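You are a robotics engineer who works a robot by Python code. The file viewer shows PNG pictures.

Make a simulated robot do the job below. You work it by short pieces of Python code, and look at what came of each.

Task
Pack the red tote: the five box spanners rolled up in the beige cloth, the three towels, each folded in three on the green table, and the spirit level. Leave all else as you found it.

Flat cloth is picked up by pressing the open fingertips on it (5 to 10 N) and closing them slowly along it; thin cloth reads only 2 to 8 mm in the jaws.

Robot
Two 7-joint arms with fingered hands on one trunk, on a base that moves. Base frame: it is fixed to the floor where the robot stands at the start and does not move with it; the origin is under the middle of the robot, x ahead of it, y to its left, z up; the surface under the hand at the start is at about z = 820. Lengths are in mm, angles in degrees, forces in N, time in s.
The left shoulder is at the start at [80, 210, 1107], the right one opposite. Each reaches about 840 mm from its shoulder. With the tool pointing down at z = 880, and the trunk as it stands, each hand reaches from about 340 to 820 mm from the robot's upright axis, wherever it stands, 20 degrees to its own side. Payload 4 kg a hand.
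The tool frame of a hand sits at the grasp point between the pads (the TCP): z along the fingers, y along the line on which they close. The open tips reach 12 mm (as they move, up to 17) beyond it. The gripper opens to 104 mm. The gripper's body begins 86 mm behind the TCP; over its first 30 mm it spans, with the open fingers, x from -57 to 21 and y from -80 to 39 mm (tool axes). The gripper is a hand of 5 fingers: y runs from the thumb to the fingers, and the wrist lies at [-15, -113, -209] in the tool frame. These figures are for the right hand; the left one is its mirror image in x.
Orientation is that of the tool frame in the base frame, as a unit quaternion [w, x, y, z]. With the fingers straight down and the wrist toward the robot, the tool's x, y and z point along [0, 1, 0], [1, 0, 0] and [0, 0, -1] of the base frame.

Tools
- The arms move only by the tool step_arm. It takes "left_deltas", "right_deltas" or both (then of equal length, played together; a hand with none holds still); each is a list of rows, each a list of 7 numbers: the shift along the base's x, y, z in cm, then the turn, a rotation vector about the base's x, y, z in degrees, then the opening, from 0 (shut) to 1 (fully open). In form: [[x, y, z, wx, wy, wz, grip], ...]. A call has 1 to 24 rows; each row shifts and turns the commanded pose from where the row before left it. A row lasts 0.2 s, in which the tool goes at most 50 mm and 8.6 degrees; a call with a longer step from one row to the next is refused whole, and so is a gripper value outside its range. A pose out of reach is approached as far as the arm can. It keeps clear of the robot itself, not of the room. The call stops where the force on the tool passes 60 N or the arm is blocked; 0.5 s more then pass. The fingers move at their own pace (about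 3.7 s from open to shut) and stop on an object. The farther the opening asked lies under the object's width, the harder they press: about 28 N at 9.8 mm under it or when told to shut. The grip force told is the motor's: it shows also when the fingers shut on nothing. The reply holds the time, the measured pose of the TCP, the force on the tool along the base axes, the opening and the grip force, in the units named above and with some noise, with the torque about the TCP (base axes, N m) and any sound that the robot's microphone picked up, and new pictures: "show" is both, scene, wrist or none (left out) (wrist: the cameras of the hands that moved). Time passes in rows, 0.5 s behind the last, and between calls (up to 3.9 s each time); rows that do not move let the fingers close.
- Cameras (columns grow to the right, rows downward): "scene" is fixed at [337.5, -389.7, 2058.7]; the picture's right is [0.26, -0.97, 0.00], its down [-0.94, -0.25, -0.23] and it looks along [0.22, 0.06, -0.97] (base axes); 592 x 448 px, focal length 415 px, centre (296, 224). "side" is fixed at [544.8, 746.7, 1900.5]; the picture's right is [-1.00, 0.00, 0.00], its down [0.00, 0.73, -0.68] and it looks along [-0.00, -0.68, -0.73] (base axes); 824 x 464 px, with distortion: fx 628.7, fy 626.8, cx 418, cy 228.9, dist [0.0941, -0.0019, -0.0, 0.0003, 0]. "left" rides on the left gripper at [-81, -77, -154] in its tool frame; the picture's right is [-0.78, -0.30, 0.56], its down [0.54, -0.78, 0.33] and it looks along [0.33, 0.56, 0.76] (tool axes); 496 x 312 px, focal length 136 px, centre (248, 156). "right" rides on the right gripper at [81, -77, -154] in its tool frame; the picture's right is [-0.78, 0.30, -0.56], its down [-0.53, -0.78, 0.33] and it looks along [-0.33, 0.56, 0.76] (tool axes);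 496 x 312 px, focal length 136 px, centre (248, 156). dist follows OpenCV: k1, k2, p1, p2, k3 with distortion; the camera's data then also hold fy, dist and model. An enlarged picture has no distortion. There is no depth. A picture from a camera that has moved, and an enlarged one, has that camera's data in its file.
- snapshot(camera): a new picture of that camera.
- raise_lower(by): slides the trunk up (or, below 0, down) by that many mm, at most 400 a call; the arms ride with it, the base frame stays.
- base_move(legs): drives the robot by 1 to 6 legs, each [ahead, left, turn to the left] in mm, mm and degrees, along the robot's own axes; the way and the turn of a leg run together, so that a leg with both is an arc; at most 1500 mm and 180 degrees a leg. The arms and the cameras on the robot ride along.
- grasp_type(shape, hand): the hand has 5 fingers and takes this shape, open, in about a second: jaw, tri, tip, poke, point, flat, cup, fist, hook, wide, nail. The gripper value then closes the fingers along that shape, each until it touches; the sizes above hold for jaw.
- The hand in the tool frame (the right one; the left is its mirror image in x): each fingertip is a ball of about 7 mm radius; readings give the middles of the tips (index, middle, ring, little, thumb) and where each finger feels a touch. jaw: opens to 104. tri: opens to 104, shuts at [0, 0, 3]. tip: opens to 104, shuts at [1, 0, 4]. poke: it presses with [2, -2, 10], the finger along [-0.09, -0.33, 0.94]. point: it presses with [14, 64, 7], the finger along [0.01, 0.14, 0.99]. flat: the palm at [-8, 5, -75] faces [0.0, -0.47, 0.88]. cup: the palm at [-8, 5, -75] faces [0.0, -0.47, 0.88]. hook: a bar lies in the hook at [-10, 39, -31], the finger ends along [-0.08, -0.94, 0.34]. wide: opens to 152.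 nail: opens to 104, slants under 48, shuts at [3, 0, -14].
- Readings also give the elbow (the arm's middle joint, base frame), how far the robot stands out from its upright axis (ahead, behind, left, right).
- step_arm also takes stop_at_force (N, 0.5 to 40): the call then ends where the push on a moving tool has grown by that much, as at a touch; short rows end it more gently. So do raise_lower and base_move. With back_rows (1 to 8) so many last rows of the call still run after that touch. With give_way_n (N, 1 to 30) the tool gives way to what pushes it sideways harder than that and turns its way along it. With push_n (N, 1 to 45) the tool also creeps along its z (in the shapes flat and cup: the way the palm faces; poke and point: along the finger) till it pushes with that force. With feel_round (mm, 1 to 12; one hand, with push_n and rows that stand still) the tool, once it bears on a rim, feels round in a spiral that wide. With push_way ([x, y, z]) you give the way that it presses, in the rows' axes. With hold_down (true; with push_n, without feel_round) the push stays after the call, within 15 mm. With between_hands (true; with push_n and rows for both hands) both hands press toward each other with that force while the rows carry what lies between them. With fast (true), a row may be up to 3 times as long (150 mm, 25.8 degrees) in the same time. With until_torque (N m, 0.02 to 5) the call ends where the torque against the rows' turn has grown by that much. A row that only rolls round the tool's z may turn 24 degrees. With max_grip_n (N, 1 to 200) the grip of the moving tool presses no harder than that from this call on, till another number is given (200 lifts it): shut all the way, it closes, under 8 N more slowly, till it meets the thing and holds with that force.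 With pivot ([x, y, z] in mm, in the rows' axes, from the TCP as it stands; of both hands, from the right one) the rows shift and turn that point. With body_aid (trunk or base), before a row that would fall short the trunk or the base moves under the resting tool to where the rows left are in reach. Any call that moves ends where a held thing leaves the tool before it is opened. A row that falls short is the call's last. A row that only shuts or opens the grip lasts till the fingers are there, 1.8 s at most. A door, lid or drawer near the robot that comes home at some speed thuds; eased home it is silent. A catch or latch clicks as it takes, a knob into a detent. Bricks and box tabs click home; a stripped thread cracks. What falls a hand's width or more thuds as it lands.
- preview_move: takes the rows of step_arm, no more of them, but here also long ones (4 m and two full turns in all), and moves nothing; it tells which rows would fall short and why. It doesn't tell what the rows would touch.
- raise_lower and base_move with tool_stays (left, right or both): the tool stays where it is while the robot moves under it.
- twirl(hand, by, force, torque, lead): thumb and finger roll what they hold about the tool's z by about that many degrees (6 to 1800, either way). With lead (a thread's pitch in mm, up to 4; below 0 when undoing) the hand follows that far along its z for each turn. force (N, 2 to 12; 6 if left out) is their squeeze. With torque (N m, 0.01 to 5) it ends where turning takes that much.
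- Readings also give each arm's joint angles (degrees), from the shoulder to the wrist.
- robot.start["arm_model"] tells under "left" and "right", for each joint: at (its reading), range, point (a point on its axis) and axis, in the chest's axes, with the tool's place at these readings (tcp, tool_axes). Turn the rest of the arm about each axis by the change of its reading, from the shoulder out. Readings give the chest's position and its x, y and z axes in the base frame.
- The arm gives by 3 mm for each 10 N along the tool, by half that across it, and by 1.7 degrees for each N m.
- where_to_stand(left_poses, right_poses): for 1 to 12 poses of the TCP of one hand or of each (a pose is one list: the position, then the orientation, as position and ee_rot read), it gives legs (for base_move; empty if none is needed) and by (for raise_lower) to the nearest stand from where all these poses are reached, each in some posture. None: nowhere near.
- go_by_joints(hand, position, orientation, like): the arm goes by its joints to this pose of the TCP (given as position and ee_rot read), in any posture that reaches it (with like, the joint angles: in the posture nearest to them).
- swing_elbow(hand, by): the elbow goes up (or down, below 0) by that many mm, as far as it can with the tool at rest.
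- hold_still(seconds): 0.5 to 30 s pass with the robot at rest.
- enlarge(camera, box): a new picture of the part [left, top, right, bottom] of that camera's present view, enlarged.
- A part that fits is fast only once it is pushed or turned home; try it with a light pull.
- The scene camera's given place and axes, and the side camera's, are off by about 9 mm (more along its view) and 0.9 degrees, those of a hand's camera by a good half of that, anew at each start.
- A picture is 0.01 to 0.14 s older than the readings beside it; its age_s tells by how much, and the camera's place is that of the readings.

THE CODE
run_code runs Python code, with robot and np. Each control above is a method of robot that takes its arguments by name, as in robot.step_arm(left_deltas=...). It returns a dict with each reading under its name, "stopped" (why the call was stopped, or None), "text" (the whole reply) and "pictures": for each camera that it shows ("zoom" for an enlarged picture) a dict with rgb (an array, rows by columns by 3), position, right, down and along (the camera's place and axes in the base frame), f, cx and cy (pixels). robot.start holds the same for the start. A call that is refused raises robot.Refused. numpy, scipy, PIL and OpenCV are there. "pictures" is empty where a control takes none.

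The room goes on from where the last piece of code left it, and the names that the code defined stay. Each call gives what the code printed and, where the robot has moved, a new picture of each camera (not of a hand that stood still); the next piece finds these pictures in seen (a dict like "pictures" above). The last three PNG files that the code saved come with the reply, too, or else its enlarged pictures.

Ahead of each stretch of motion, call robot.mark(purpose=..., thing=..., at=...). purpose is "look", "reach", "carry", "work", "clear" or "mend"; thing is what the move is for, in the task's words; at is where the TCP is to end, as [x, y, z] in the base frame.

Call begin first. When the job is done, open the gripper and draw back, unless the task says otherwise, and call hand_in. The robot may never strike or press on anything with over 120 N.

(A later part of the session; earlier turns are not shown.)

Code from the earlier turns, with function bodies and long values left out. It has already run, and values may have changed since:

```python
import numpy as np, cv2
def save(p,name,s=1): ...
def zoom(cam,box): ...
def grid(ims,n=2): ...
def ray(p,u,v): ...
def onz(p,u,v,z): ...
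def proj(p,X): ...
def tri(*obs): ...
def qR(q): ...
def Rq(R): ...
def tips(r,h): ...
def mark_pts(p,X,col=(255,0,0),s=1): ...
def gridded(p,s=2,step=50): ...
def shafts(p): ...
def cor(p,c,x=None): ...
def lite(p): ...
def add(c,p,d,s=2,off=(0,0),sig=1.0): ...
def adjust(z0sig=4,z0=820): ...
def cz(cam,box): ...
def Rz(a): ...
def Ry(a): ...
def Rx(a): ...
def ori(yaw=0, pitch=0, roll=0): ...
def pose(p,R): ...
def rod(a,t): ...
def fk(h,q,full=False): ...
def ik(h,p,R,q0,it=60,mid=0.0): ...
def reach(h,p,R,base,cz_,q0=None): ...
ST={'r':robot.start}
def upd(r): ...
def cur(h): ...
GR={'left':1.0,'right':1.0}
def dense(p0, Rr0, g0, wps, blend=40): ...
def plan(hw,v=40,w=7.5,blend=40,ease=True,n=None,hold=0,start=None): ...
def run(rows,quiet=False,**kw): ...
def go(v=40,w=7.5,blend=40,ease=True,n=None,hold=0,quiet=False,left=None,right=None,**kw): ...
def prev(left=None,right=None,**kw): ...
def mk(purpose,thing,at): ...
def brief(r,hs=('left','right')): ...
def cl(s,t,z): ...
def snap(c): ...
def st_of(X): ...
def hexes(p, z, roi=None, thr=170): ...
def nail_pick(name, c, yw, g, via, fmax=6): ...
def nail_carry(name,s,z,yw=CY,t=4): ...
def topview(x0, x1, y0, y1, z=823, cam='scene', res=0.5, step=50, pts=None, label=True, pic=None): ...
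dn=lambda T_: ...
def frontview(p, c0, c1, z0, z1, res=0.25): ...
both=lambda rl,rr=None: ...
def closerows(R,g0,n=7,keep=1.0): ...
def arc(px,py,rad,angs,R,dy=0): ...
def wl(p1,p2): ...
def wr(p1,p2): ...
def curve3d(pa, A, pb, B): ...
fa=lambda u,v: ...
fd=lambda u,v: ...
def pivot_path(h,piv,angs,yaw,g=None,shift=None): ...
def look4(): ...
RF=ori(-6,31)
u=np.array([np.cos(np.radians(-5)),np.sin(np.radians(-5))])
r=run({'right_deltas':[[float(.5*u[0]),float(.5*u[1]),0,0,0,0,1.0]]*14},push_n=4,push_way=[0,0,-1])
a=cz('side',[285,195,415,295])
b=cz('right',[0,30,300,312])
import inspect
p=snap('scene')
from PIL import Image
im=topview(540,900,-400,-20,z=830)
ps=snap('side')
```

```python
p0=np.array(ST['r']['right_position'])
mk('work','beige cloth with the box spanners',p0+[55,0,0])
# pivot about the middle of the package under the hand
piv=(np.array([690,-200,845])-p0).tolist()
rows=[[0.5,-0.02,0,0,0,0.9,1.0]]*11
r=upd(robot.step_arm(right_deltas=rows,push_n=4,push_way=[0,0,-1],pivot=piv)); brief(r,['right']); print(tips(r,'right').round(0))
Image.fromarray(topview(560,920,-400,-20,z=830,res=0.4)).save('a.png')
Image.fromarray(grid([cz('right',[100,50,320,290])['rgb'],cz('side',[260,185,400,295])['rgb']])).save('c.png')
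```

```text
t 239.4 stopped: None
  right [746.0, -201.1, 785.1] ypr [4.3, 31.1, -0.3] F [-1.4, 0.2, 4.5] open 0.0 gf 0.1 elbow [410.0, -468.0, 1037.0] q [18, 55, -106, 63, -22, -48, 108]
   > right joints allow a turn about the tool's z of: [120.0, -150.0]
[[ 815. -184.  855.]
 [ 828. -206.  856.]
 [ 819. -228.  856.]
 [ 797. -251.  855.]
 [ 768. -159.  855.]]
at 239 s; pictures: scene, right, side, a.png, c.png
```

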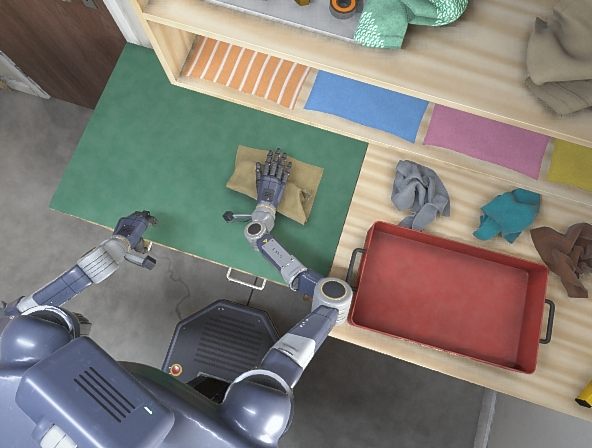

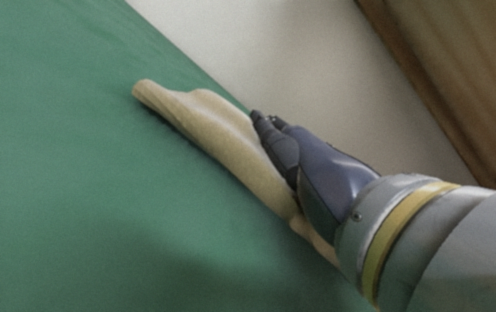

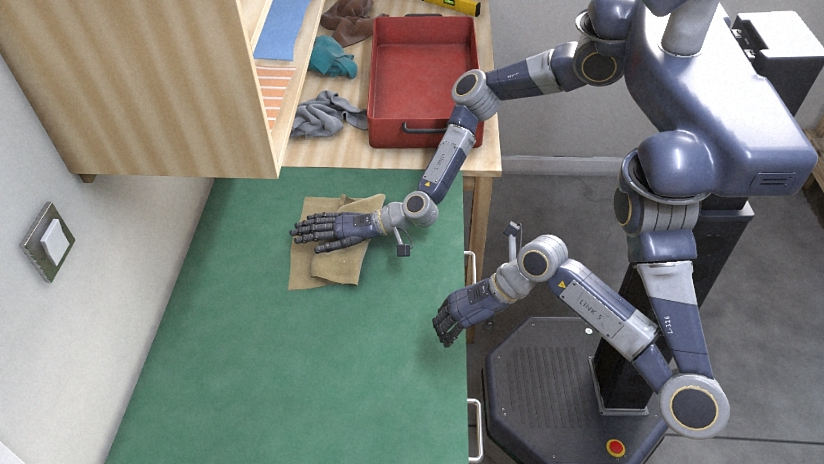

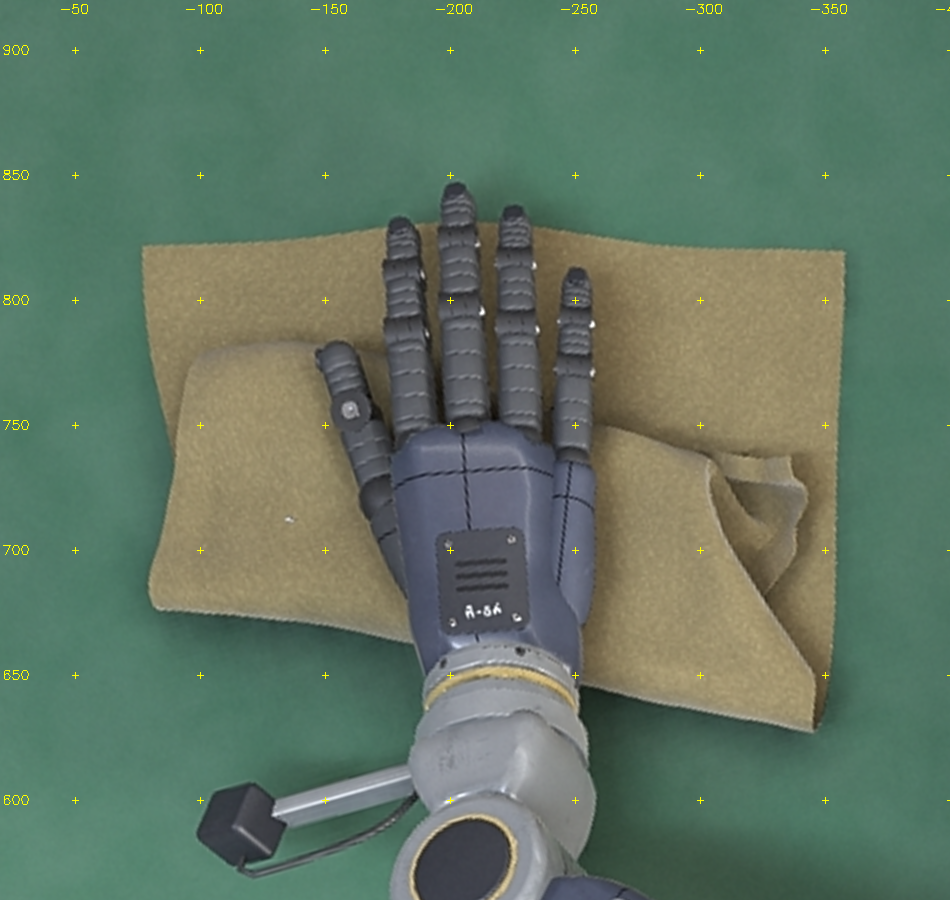

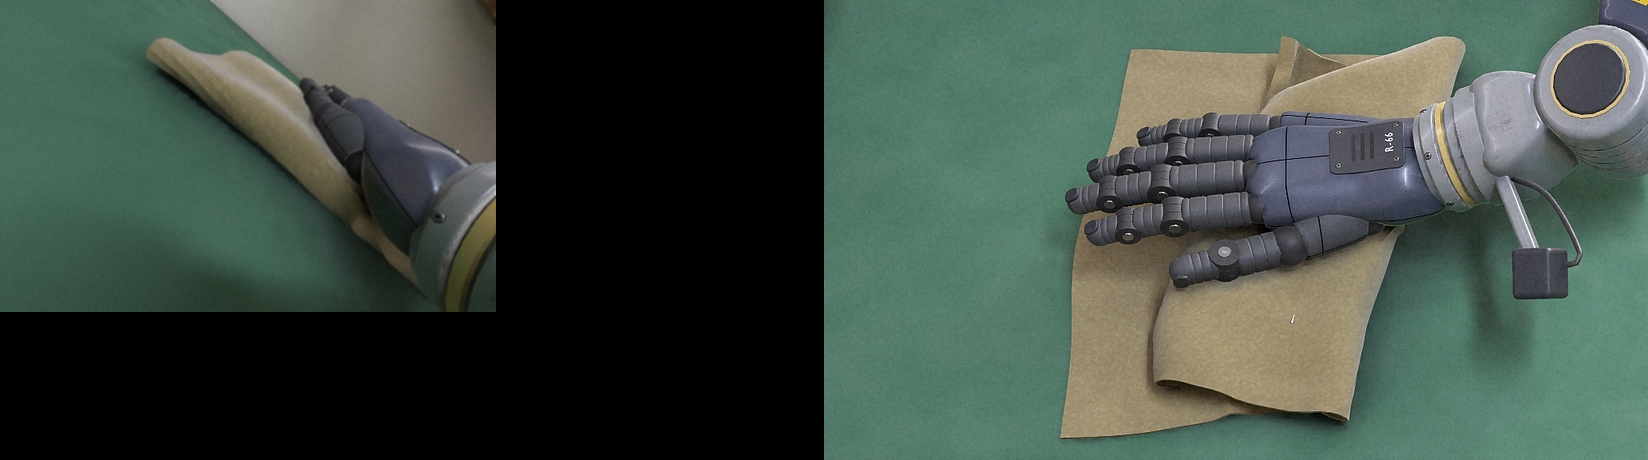

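```python
R=ori(-8,31,0)
prev(right=[([672,-205,800],R,1.0),([850,-222,785],ori(4,31,0),1.0)])
mk('reach','beige cloth with the box spanners',[668,-207,789])
go(right=[([738,-202,803],ori(3,31,0),1.0),([672,-207,803],R,1.0),([668,-207,788],R,1.0)],v=30,blend=12)
print(tips(ST['r'],'right').round(0))
Image.fromarray(topview(560,920,-400,-20,z=830,res=0.4)).save('a.png')
Image.fromarray(grid([cz('right',[100,50,320,290])['rgb'],cz('side',[260,185,400,295])['rgb']])).save('c.png')
```

```text
8 rows: every row is in reach
right fingertips at the last pose, as now bent (base frame): [[919.0, -206.0, 853.0], [932.0, -228.0, 854.0], [923.0, -249.0, 853.0], [901.0, -274.0, 853.0], [872.0, -181.0, 852.0]]
t 241.0 stopped: None
  right [668.1, -206.9, 785.9] ypr [-7.9, 31.0, -0.2] F [0.9, 1.1, -0.3] open 0.0 gf 0.0 elbow [386.0, -467.0, 1007.0] q [20, 48, -107, 76, -23, -73, 107]
   > right joints allow a turn about the tool's z of: [110.0, -360.0]
[[ 740. -205.  856.]
 [ 748. -229.  857.]
 [ 734. -249.  856.]
 [ 707. -267.  856.]
 [ 697. -171.  856.]]
at 241 s; pictures: scene, right, side, a.png, c.png
```

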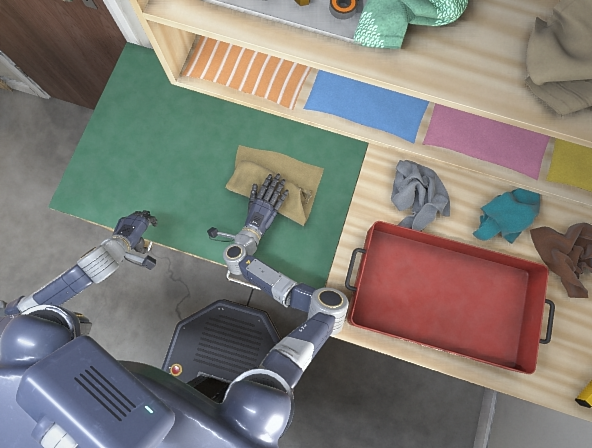

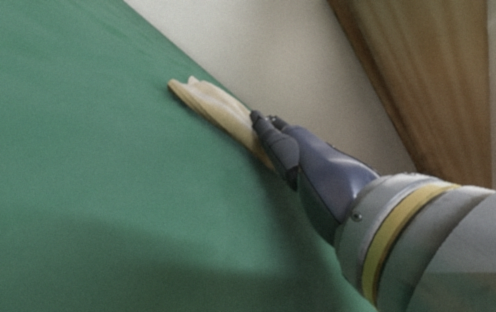

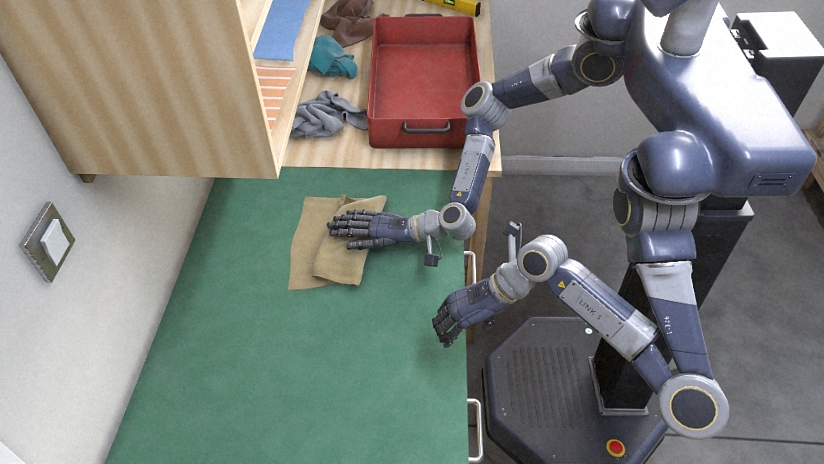

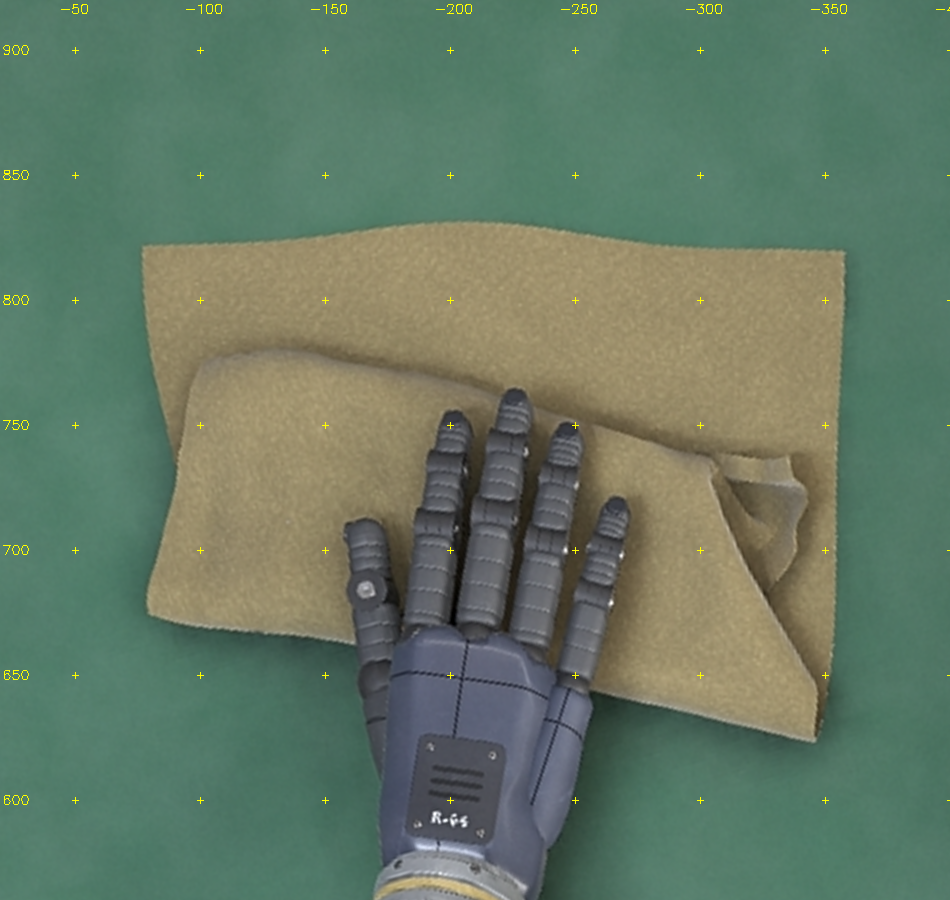

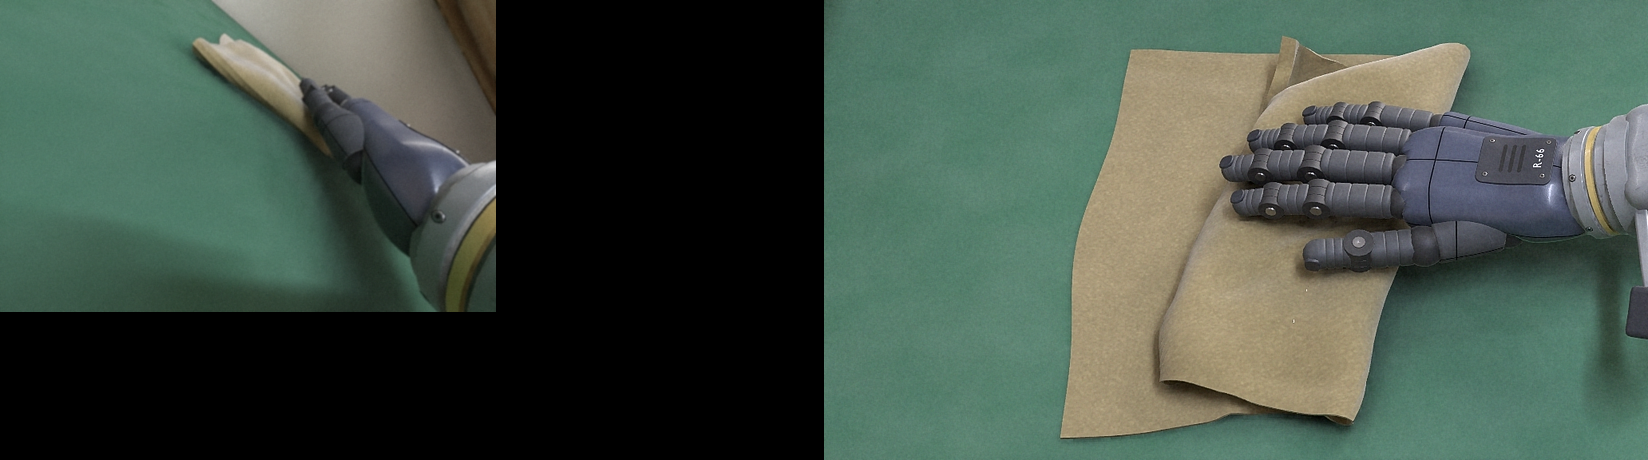

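```python
p0=np.array(ST['r']['right_position'])
mk('work','beige cloth with the box spanners',p0+[170,-10,0])
piv=(np.array([720,-215,845])-p0).tolist()
rows=[[0.15,0,-0.1,0,0,0,1.0],[0.4,-0.02,0,0,0,0.3,1.0]]+[[0.75,-0.05,0,0,0,0.55,1.0]]*22
r=upd(robot.step_arm(right_deltas=rows,push_n=4,push_way=[0,0,-1],pivot=piv)); brief(r,['right']); print(tips(r,'right').round(0))
Image.fromarray(topview(620,980,-400,-20,z=830,res=0.4)).save('a.png')
Image.fromarray(grid([cz('right',[100,50,320,290])['rgb'],cz('side',[240,185,380,295])['rgb']])).save('c.png')
```

```text
t 246.3 stopped: None
  right [838.5, -229.4, 784.4] ypr [4.1, 30.9, 0.2] F [-1.7, 0.3, 4.7] open 0.0 gf 0.1 elbow [429.0, -430.0, 1047.0] q [8, 58, -97, 38, -23, -29, 110]
   > right joints allow a turn about the tool's z of: [60.0, -20.0]
[[ 908. -212.  854.]
 [ 921. -234.  855.]
 [ 912. -257.  855.]
 [ 889. -282.  853.]
 [ 862. -192.  854.]]
at 246 s; pictures: scene, right, side, a.png, c.png
```

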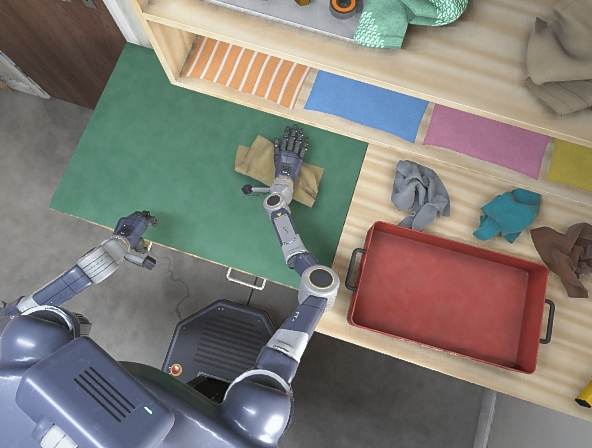

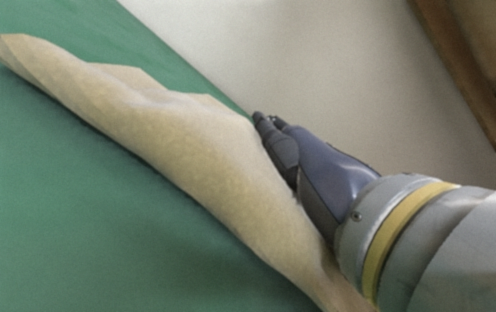

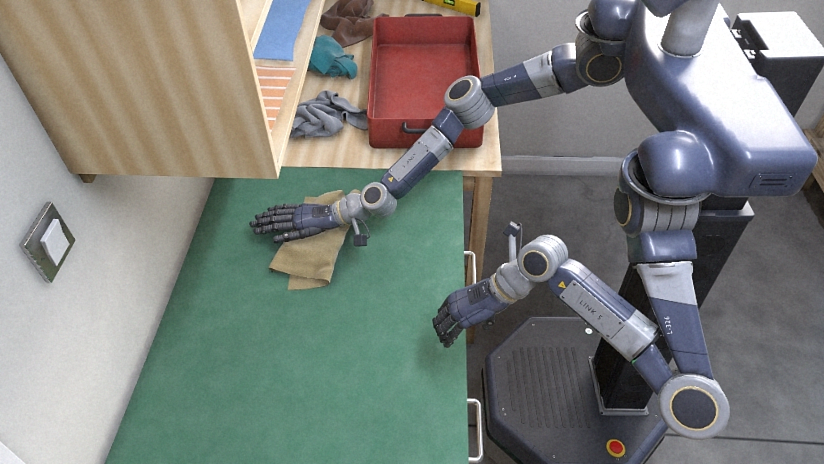

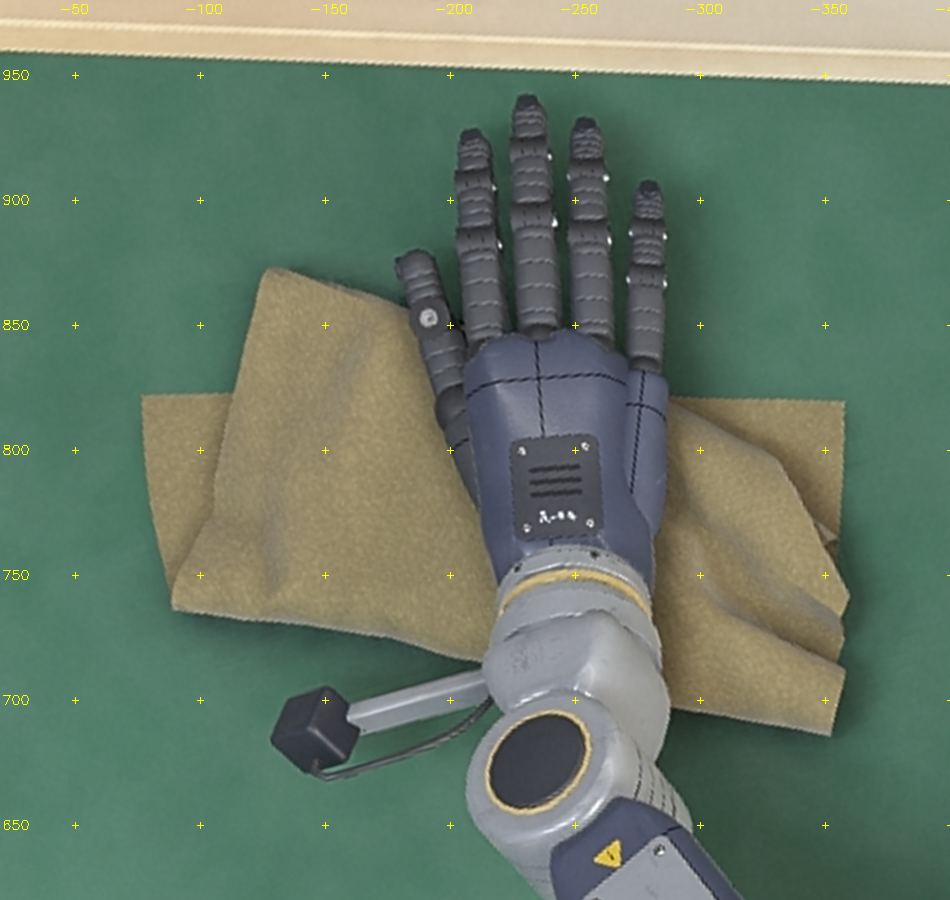

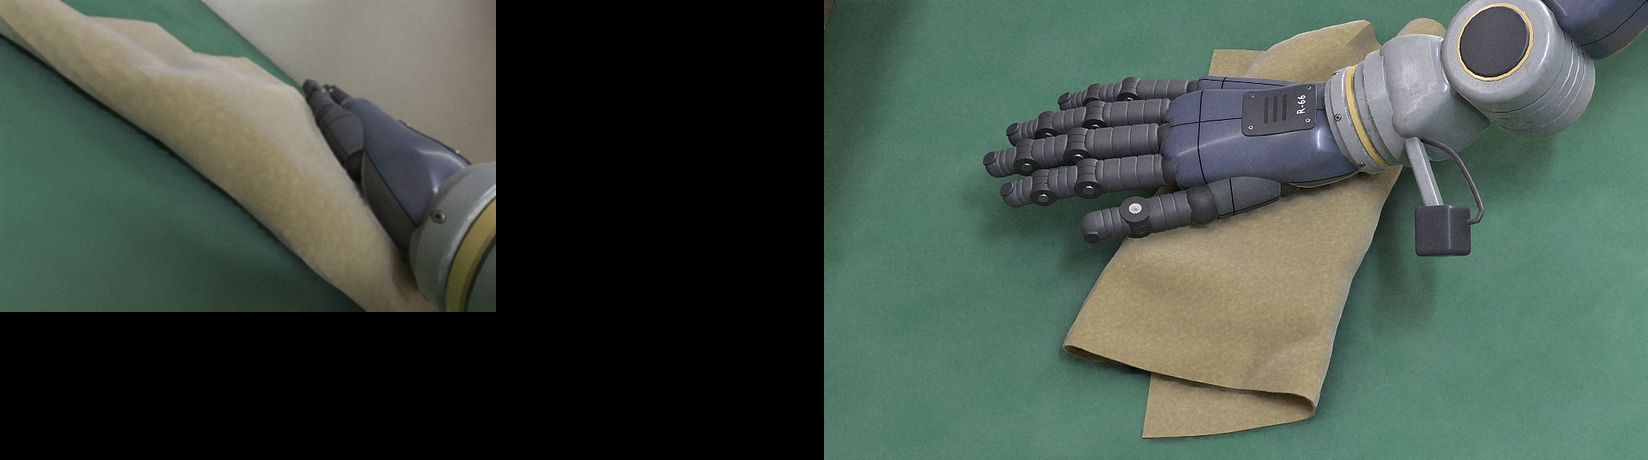

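```python
a=cz('side',[262,235,352,297])['rgb']; b=cz('side',[295,180,375,235])['rgb']
Image.fromarray(grid([a,b])).resize((1900,700)).save('a.png') if False else Image.fromarray(grid([a,b])).save('a.png')
c=cz('scene',[228,120,335,215])['rgb']; Image.fromarray(c).resize((c.shape[1]*2,c.shape[0]*2),Image.LANCZOS).save('b.png')
l=snap('left')['rgb']; Image.fromarray(grid([l,cz('left',[270,0,400,80])['rgb'],cz('right',[0,0,200,130])['rgb'],cz('right',[250,180,450,312])['rgb']])).save('c.png')
```

```text
at 246 s; pictures: a.png, b.png, c.png
```

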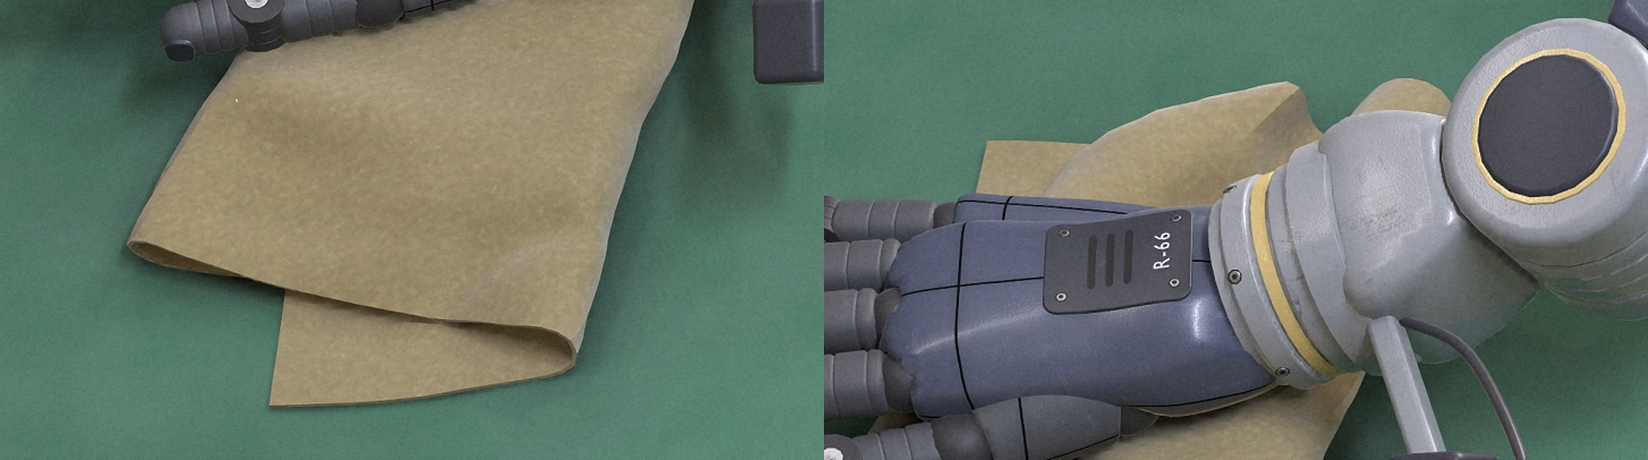

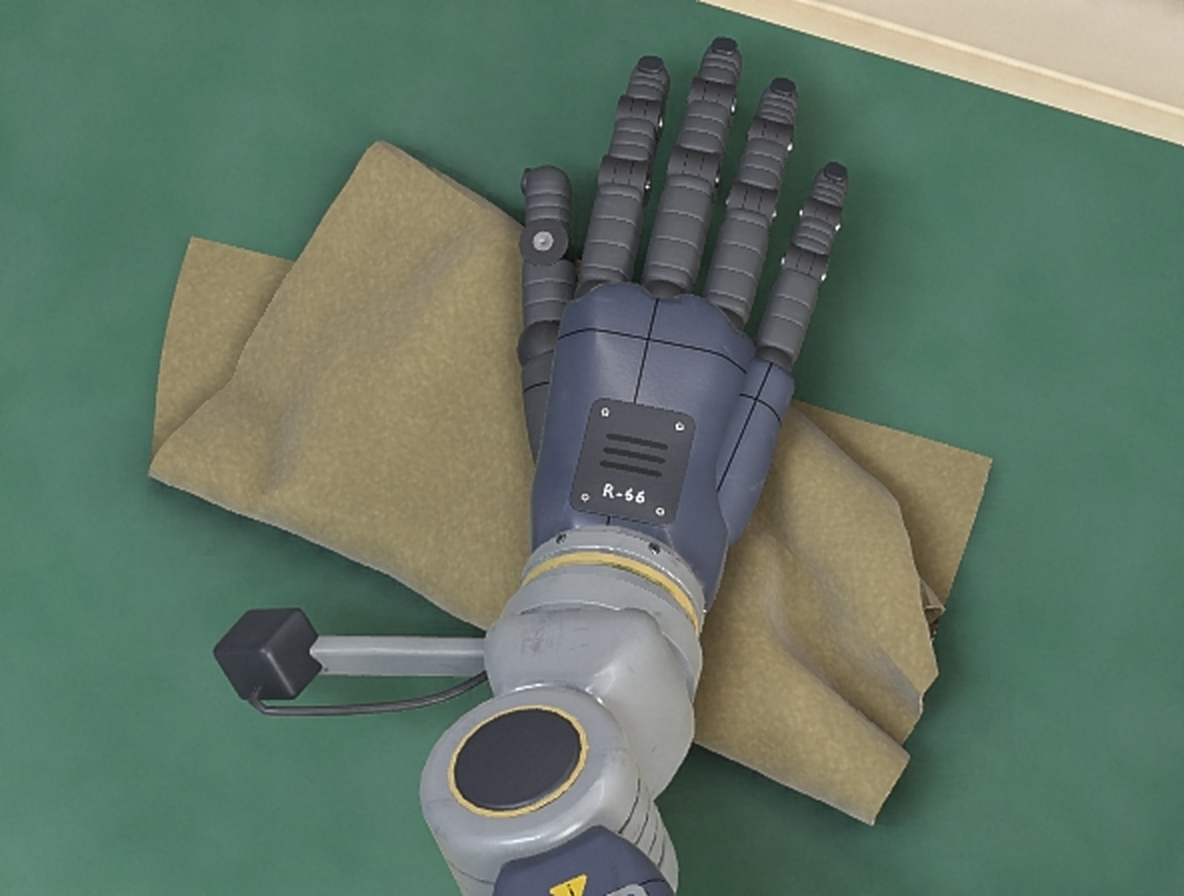

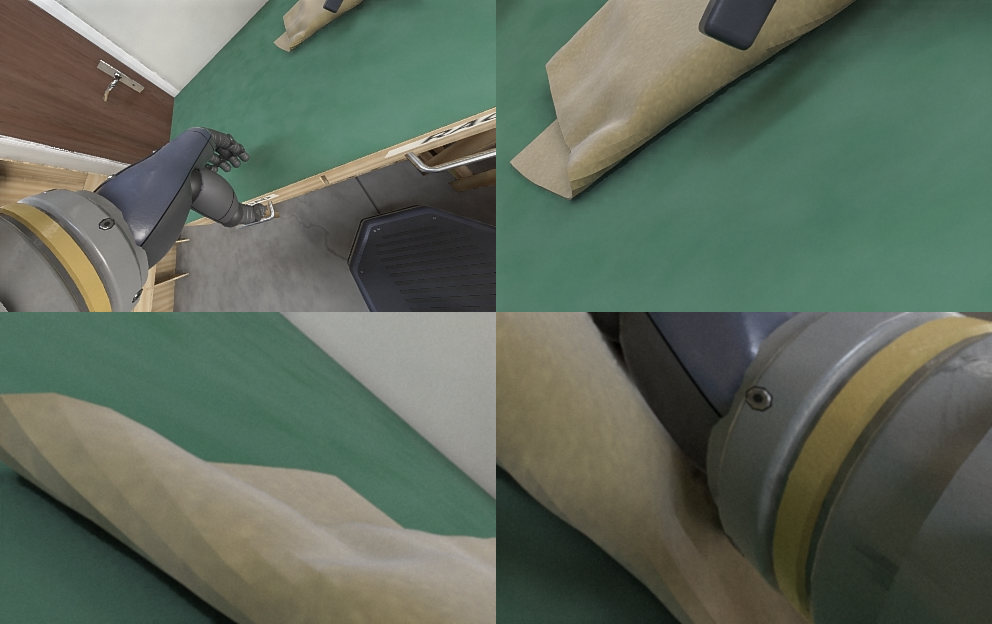

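```python
p0=np.array(ST['r']['right_position'])
mk('mend','beige cloth with the box spanners',p0+[-175,14,0])
piv=(np.array([800,-235,845])-p0).tolist()
rows=[[-0.4,0.05,0,0,0,0,1.0]]+[[-0.75,0.1,0,0,0,0,1.0]]*23
r=upd(robot.step_arm(right_deltas=rows,push_n=4,push_way=[0,0,-1],pivot=piv)); brief(r,['right']); print(tips(r,'right').round(0))
Image.fromarray(topview(560,920,-400,-20,z=830,res=0.4)).save('a.png')
Image.fromarray(grid([cz('right',[100,50,320,290])['rgb'],cz('side',[260,185,400,295])['rgb']])).save('c.png')
```

```text
t 251.7 stopped: None
  right [661.8, -206.4, 778.5] ypr [4.1, 31.1, 0.1] F [1.8, -1.1, 1.7] open 0.0 gf 0.0 elbow [343.0, -501.0, 987.0] q [33, 42, -108, 80, -34, -56, 100]
   > right joints allow a turn about the tool's z of: [130.0, -340.0]
[[ 731. -189.  849.]
 [ 744. -211.  850.]
 [ 735. -234.  849.]
 [ 712. -259.  848.]
 [ 685. -169.  850.]]
at 252 s; pictures: scene, right, side, a.png, c.png
```

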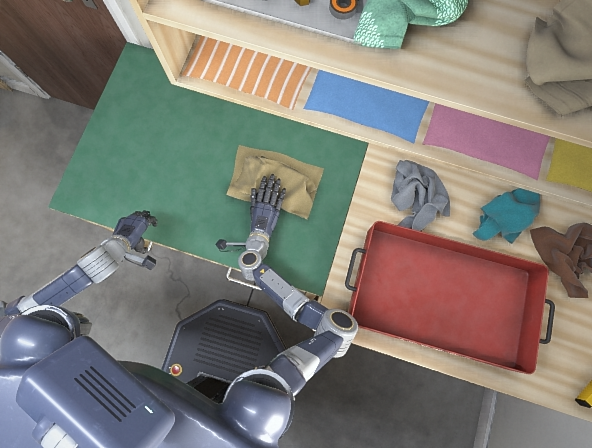

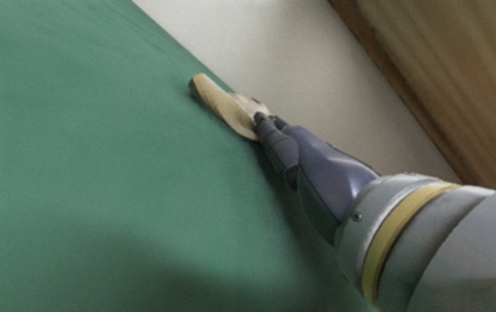

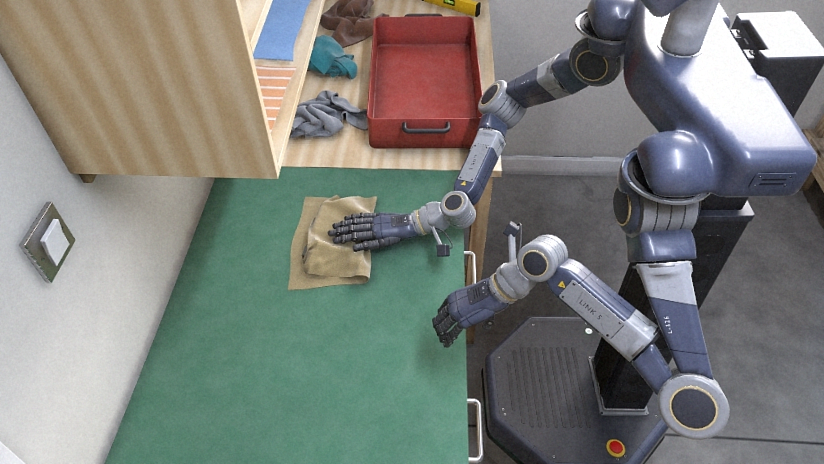

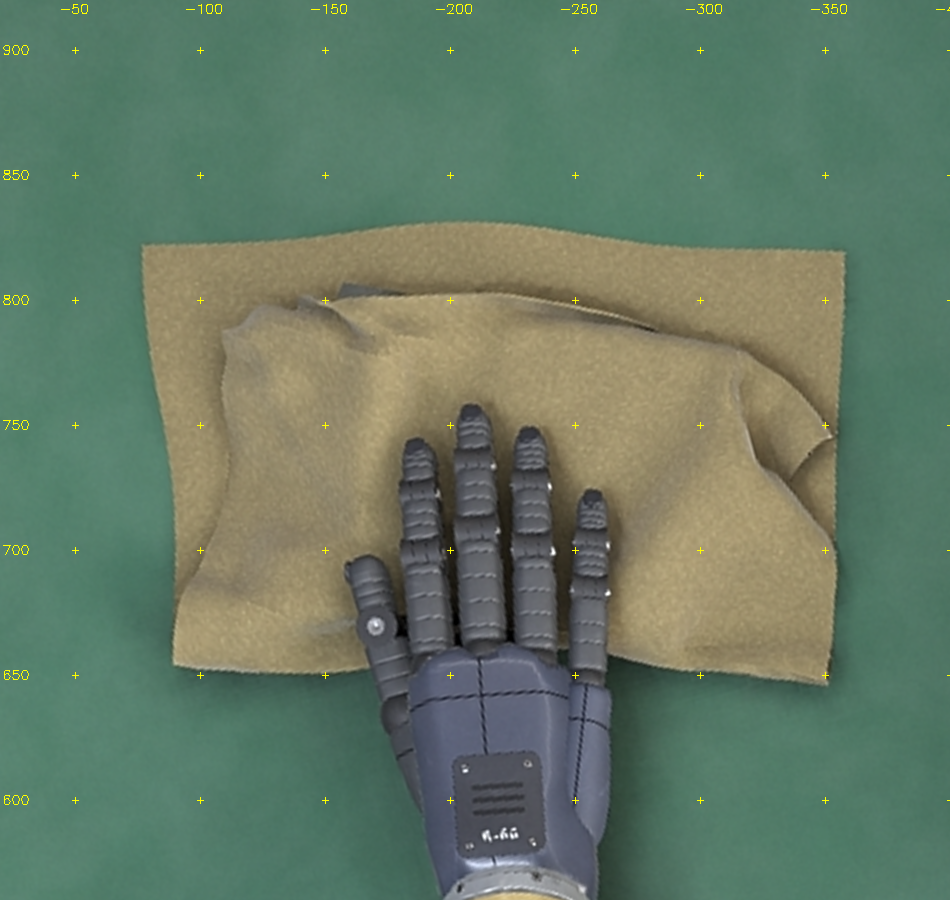

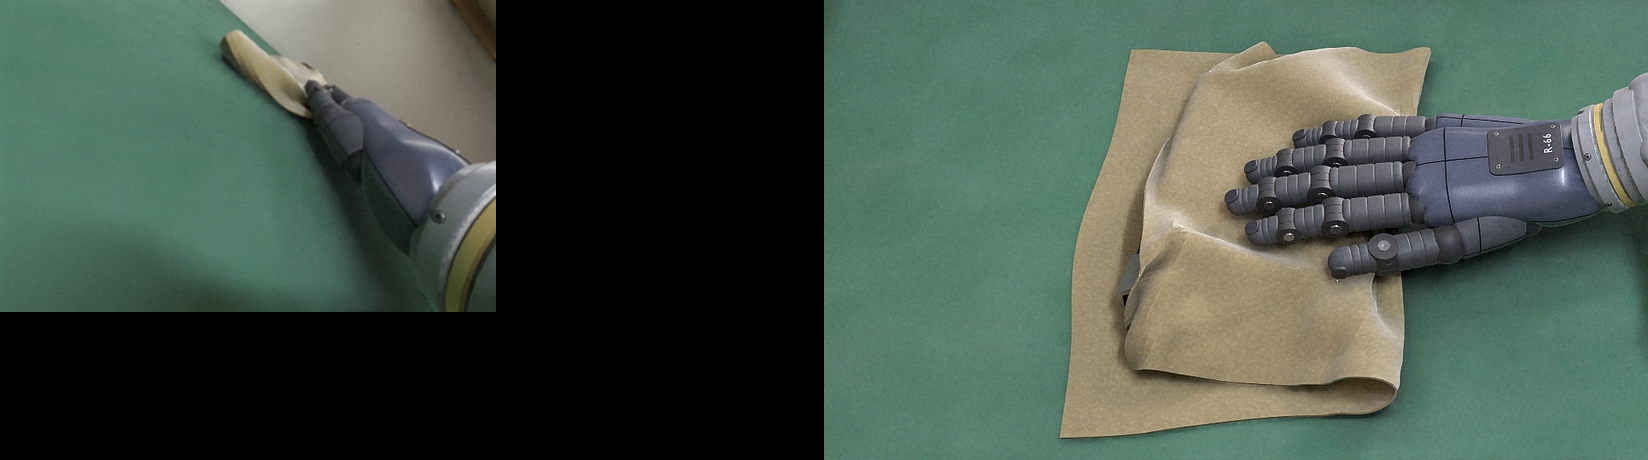

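```python
p0=np.array(ST['r']['right_position'])
mk('mend','beige cloth with the box spanners',p0+[-90,0,0])
rows=[[-0.4,0.0,0,0,0,0,1.0]]+[[-0.75,0.0,0,0,0,-0.3,1.0]]*11
r=upd(robot.step_arm(right_deltas=rows,push_n=3,push_way=[0,0,-1])); brief(r,['right']); print(tips(r,'right').round(0))
Image.fromarray(topview(520,880,-400,-20,z=830,res=0.4)).save('a.png')
Image.fromarray(grid([cz('right',[100,50,320,290])['rgb'],cz('side',[270,185,410,295])['rgb']])).save('c.png')
```

```text
t 254.8 stopped: None
  right [575.3, -206.3, 774.8] ypr [1.1, 31.5, -0.2] F [3.3, 0.8, 3.3] open 96.0 gf 0.1 elbow [298.0, -509.0, 964.0] q [44, 35, -122, 91, -43, -69, 100]
   > right joints allow a turn about the tool's z of: [120.0, -340.0]
[[ 644. -194.  847.]
 [ 657. -215.  847.]
 [ 646. -237.  847.]
 [ 621. -259.  842.]
 [ 598. -164.  845.]]
at 256 s; pictures: scene, right, side, a.png, c.png
```

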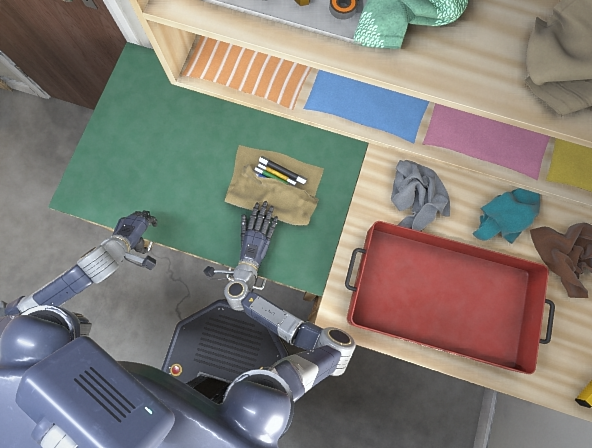

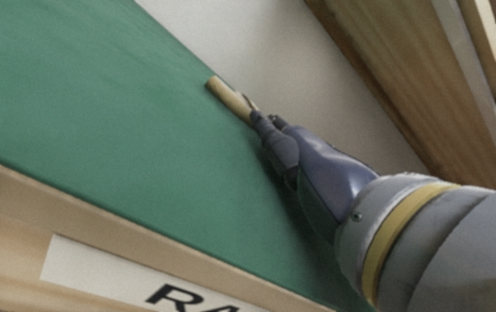

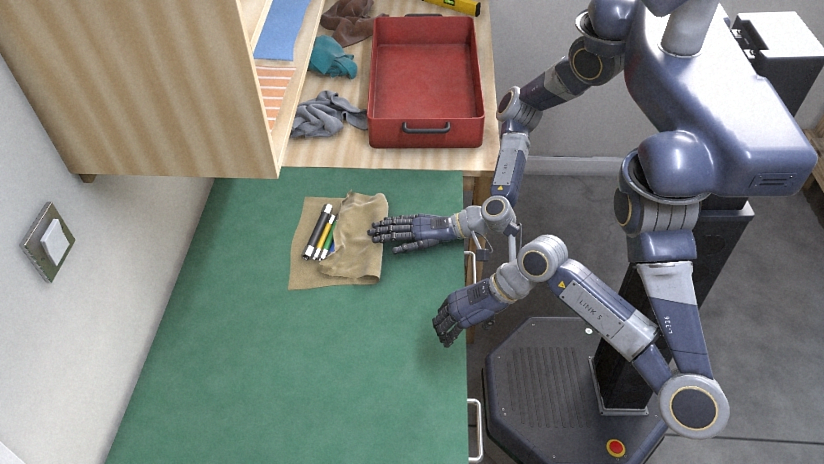

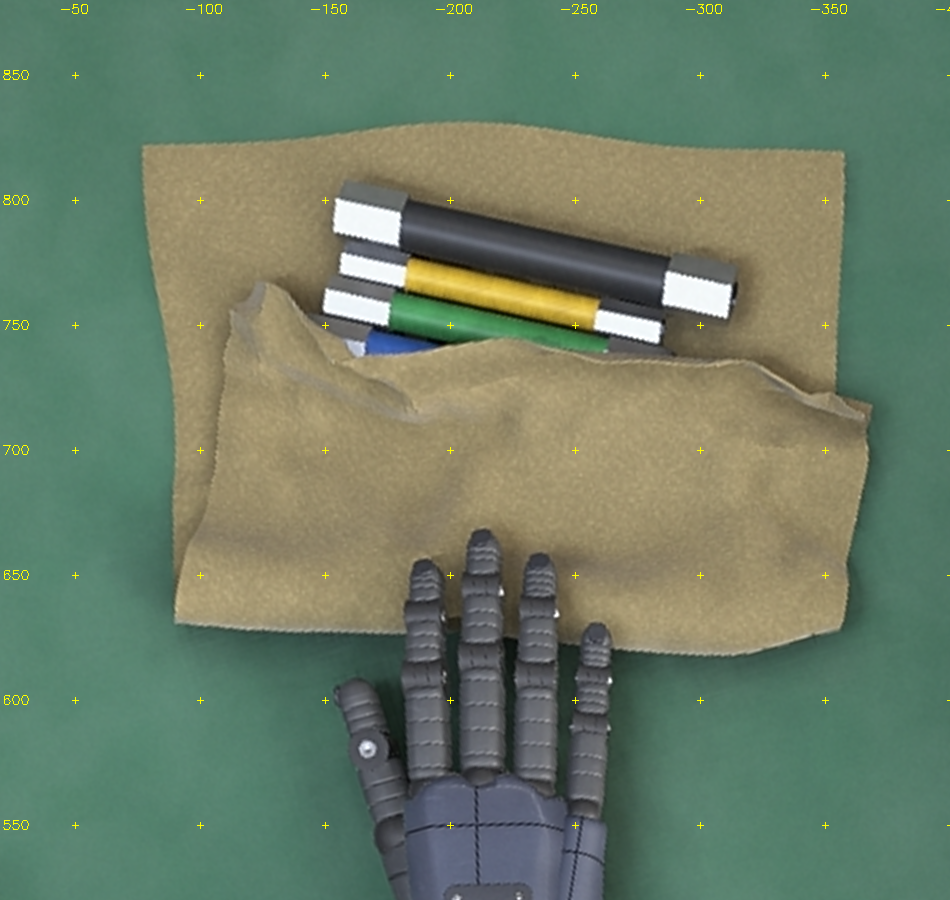

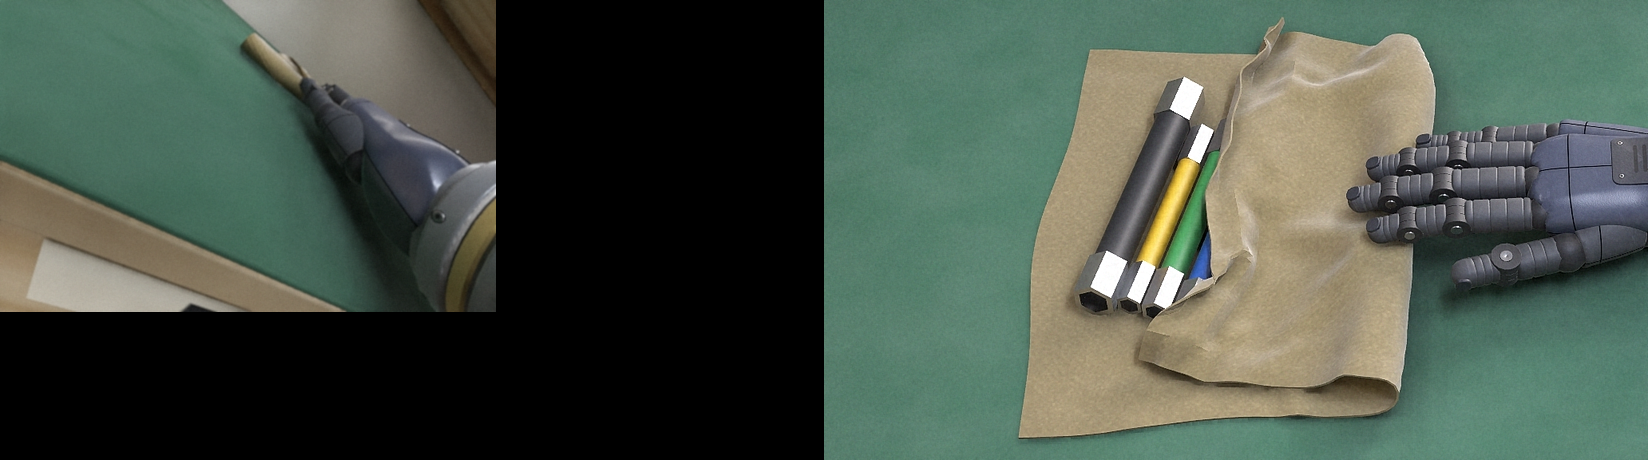

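```python
Rr=ori(-7,-15,0)
mk('mend','box spanners',[755,-214,851])
go(right=[([580,-206,830],ori(0,28,0),1.0),([720,-212,893],ori(-5,-8,0),1.0)],v=42,w=7.5,blend=40)
r=upd(robot.grasp_type(shape='jaw',hand='right')); GR['right']=1.0
go(right=[([757,-214,880],Rr,1.0),([757,-214,853],Rr,1.0)],v=22,blend=15)
print(tips(ST['r'],'right').round(1))
Image.fromarray(topview(520,880,-400,-20,z=830,res=0.4)).save('a.png')
Image.fromarray(grid([cz('right',[140,60,340,260])['rgb'],cz('side',[270,185,410,295])['rgb']])).save('c.png')
```

```text
t 257.6 stopped: None
  right [720.0, -211.0, 891.0] ypr [-4.9, -8.6, 0.1] F [0.0, -0.2, -1.5] open 0.0 gf 0.1 elbow [440.0, -444.0, 1071.0] q [11, 65, -68, 64, 36, -78, 52]
   > right joints allow a turn about the tool's z of: [70.0, -90.0]
t 260.6 stopped: None
  right [757.1, -214.9, 853.1] ypr [-7.1, -15.1, -0.1] F [1.1, -0.7, -0.7] open 103.8 gf 0.0 elbow [454.0, -399.0, 1083.0] q [2, 68, -63, 39, 41, -72, 42]
   > right joints allow a turn about the tool's z of: [40.0, -60.0]
[[ 812.7 -215.6  834.9]
 [ 811.1 -232.7  833.3]
 [ 811.1 -250.2  837.2]
 [ 809.5 -264.1  857.2]
 [ 699.5 -207.7  866.4]]
at 261 s; pictures: scene, right, side, a.png, c.png
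```

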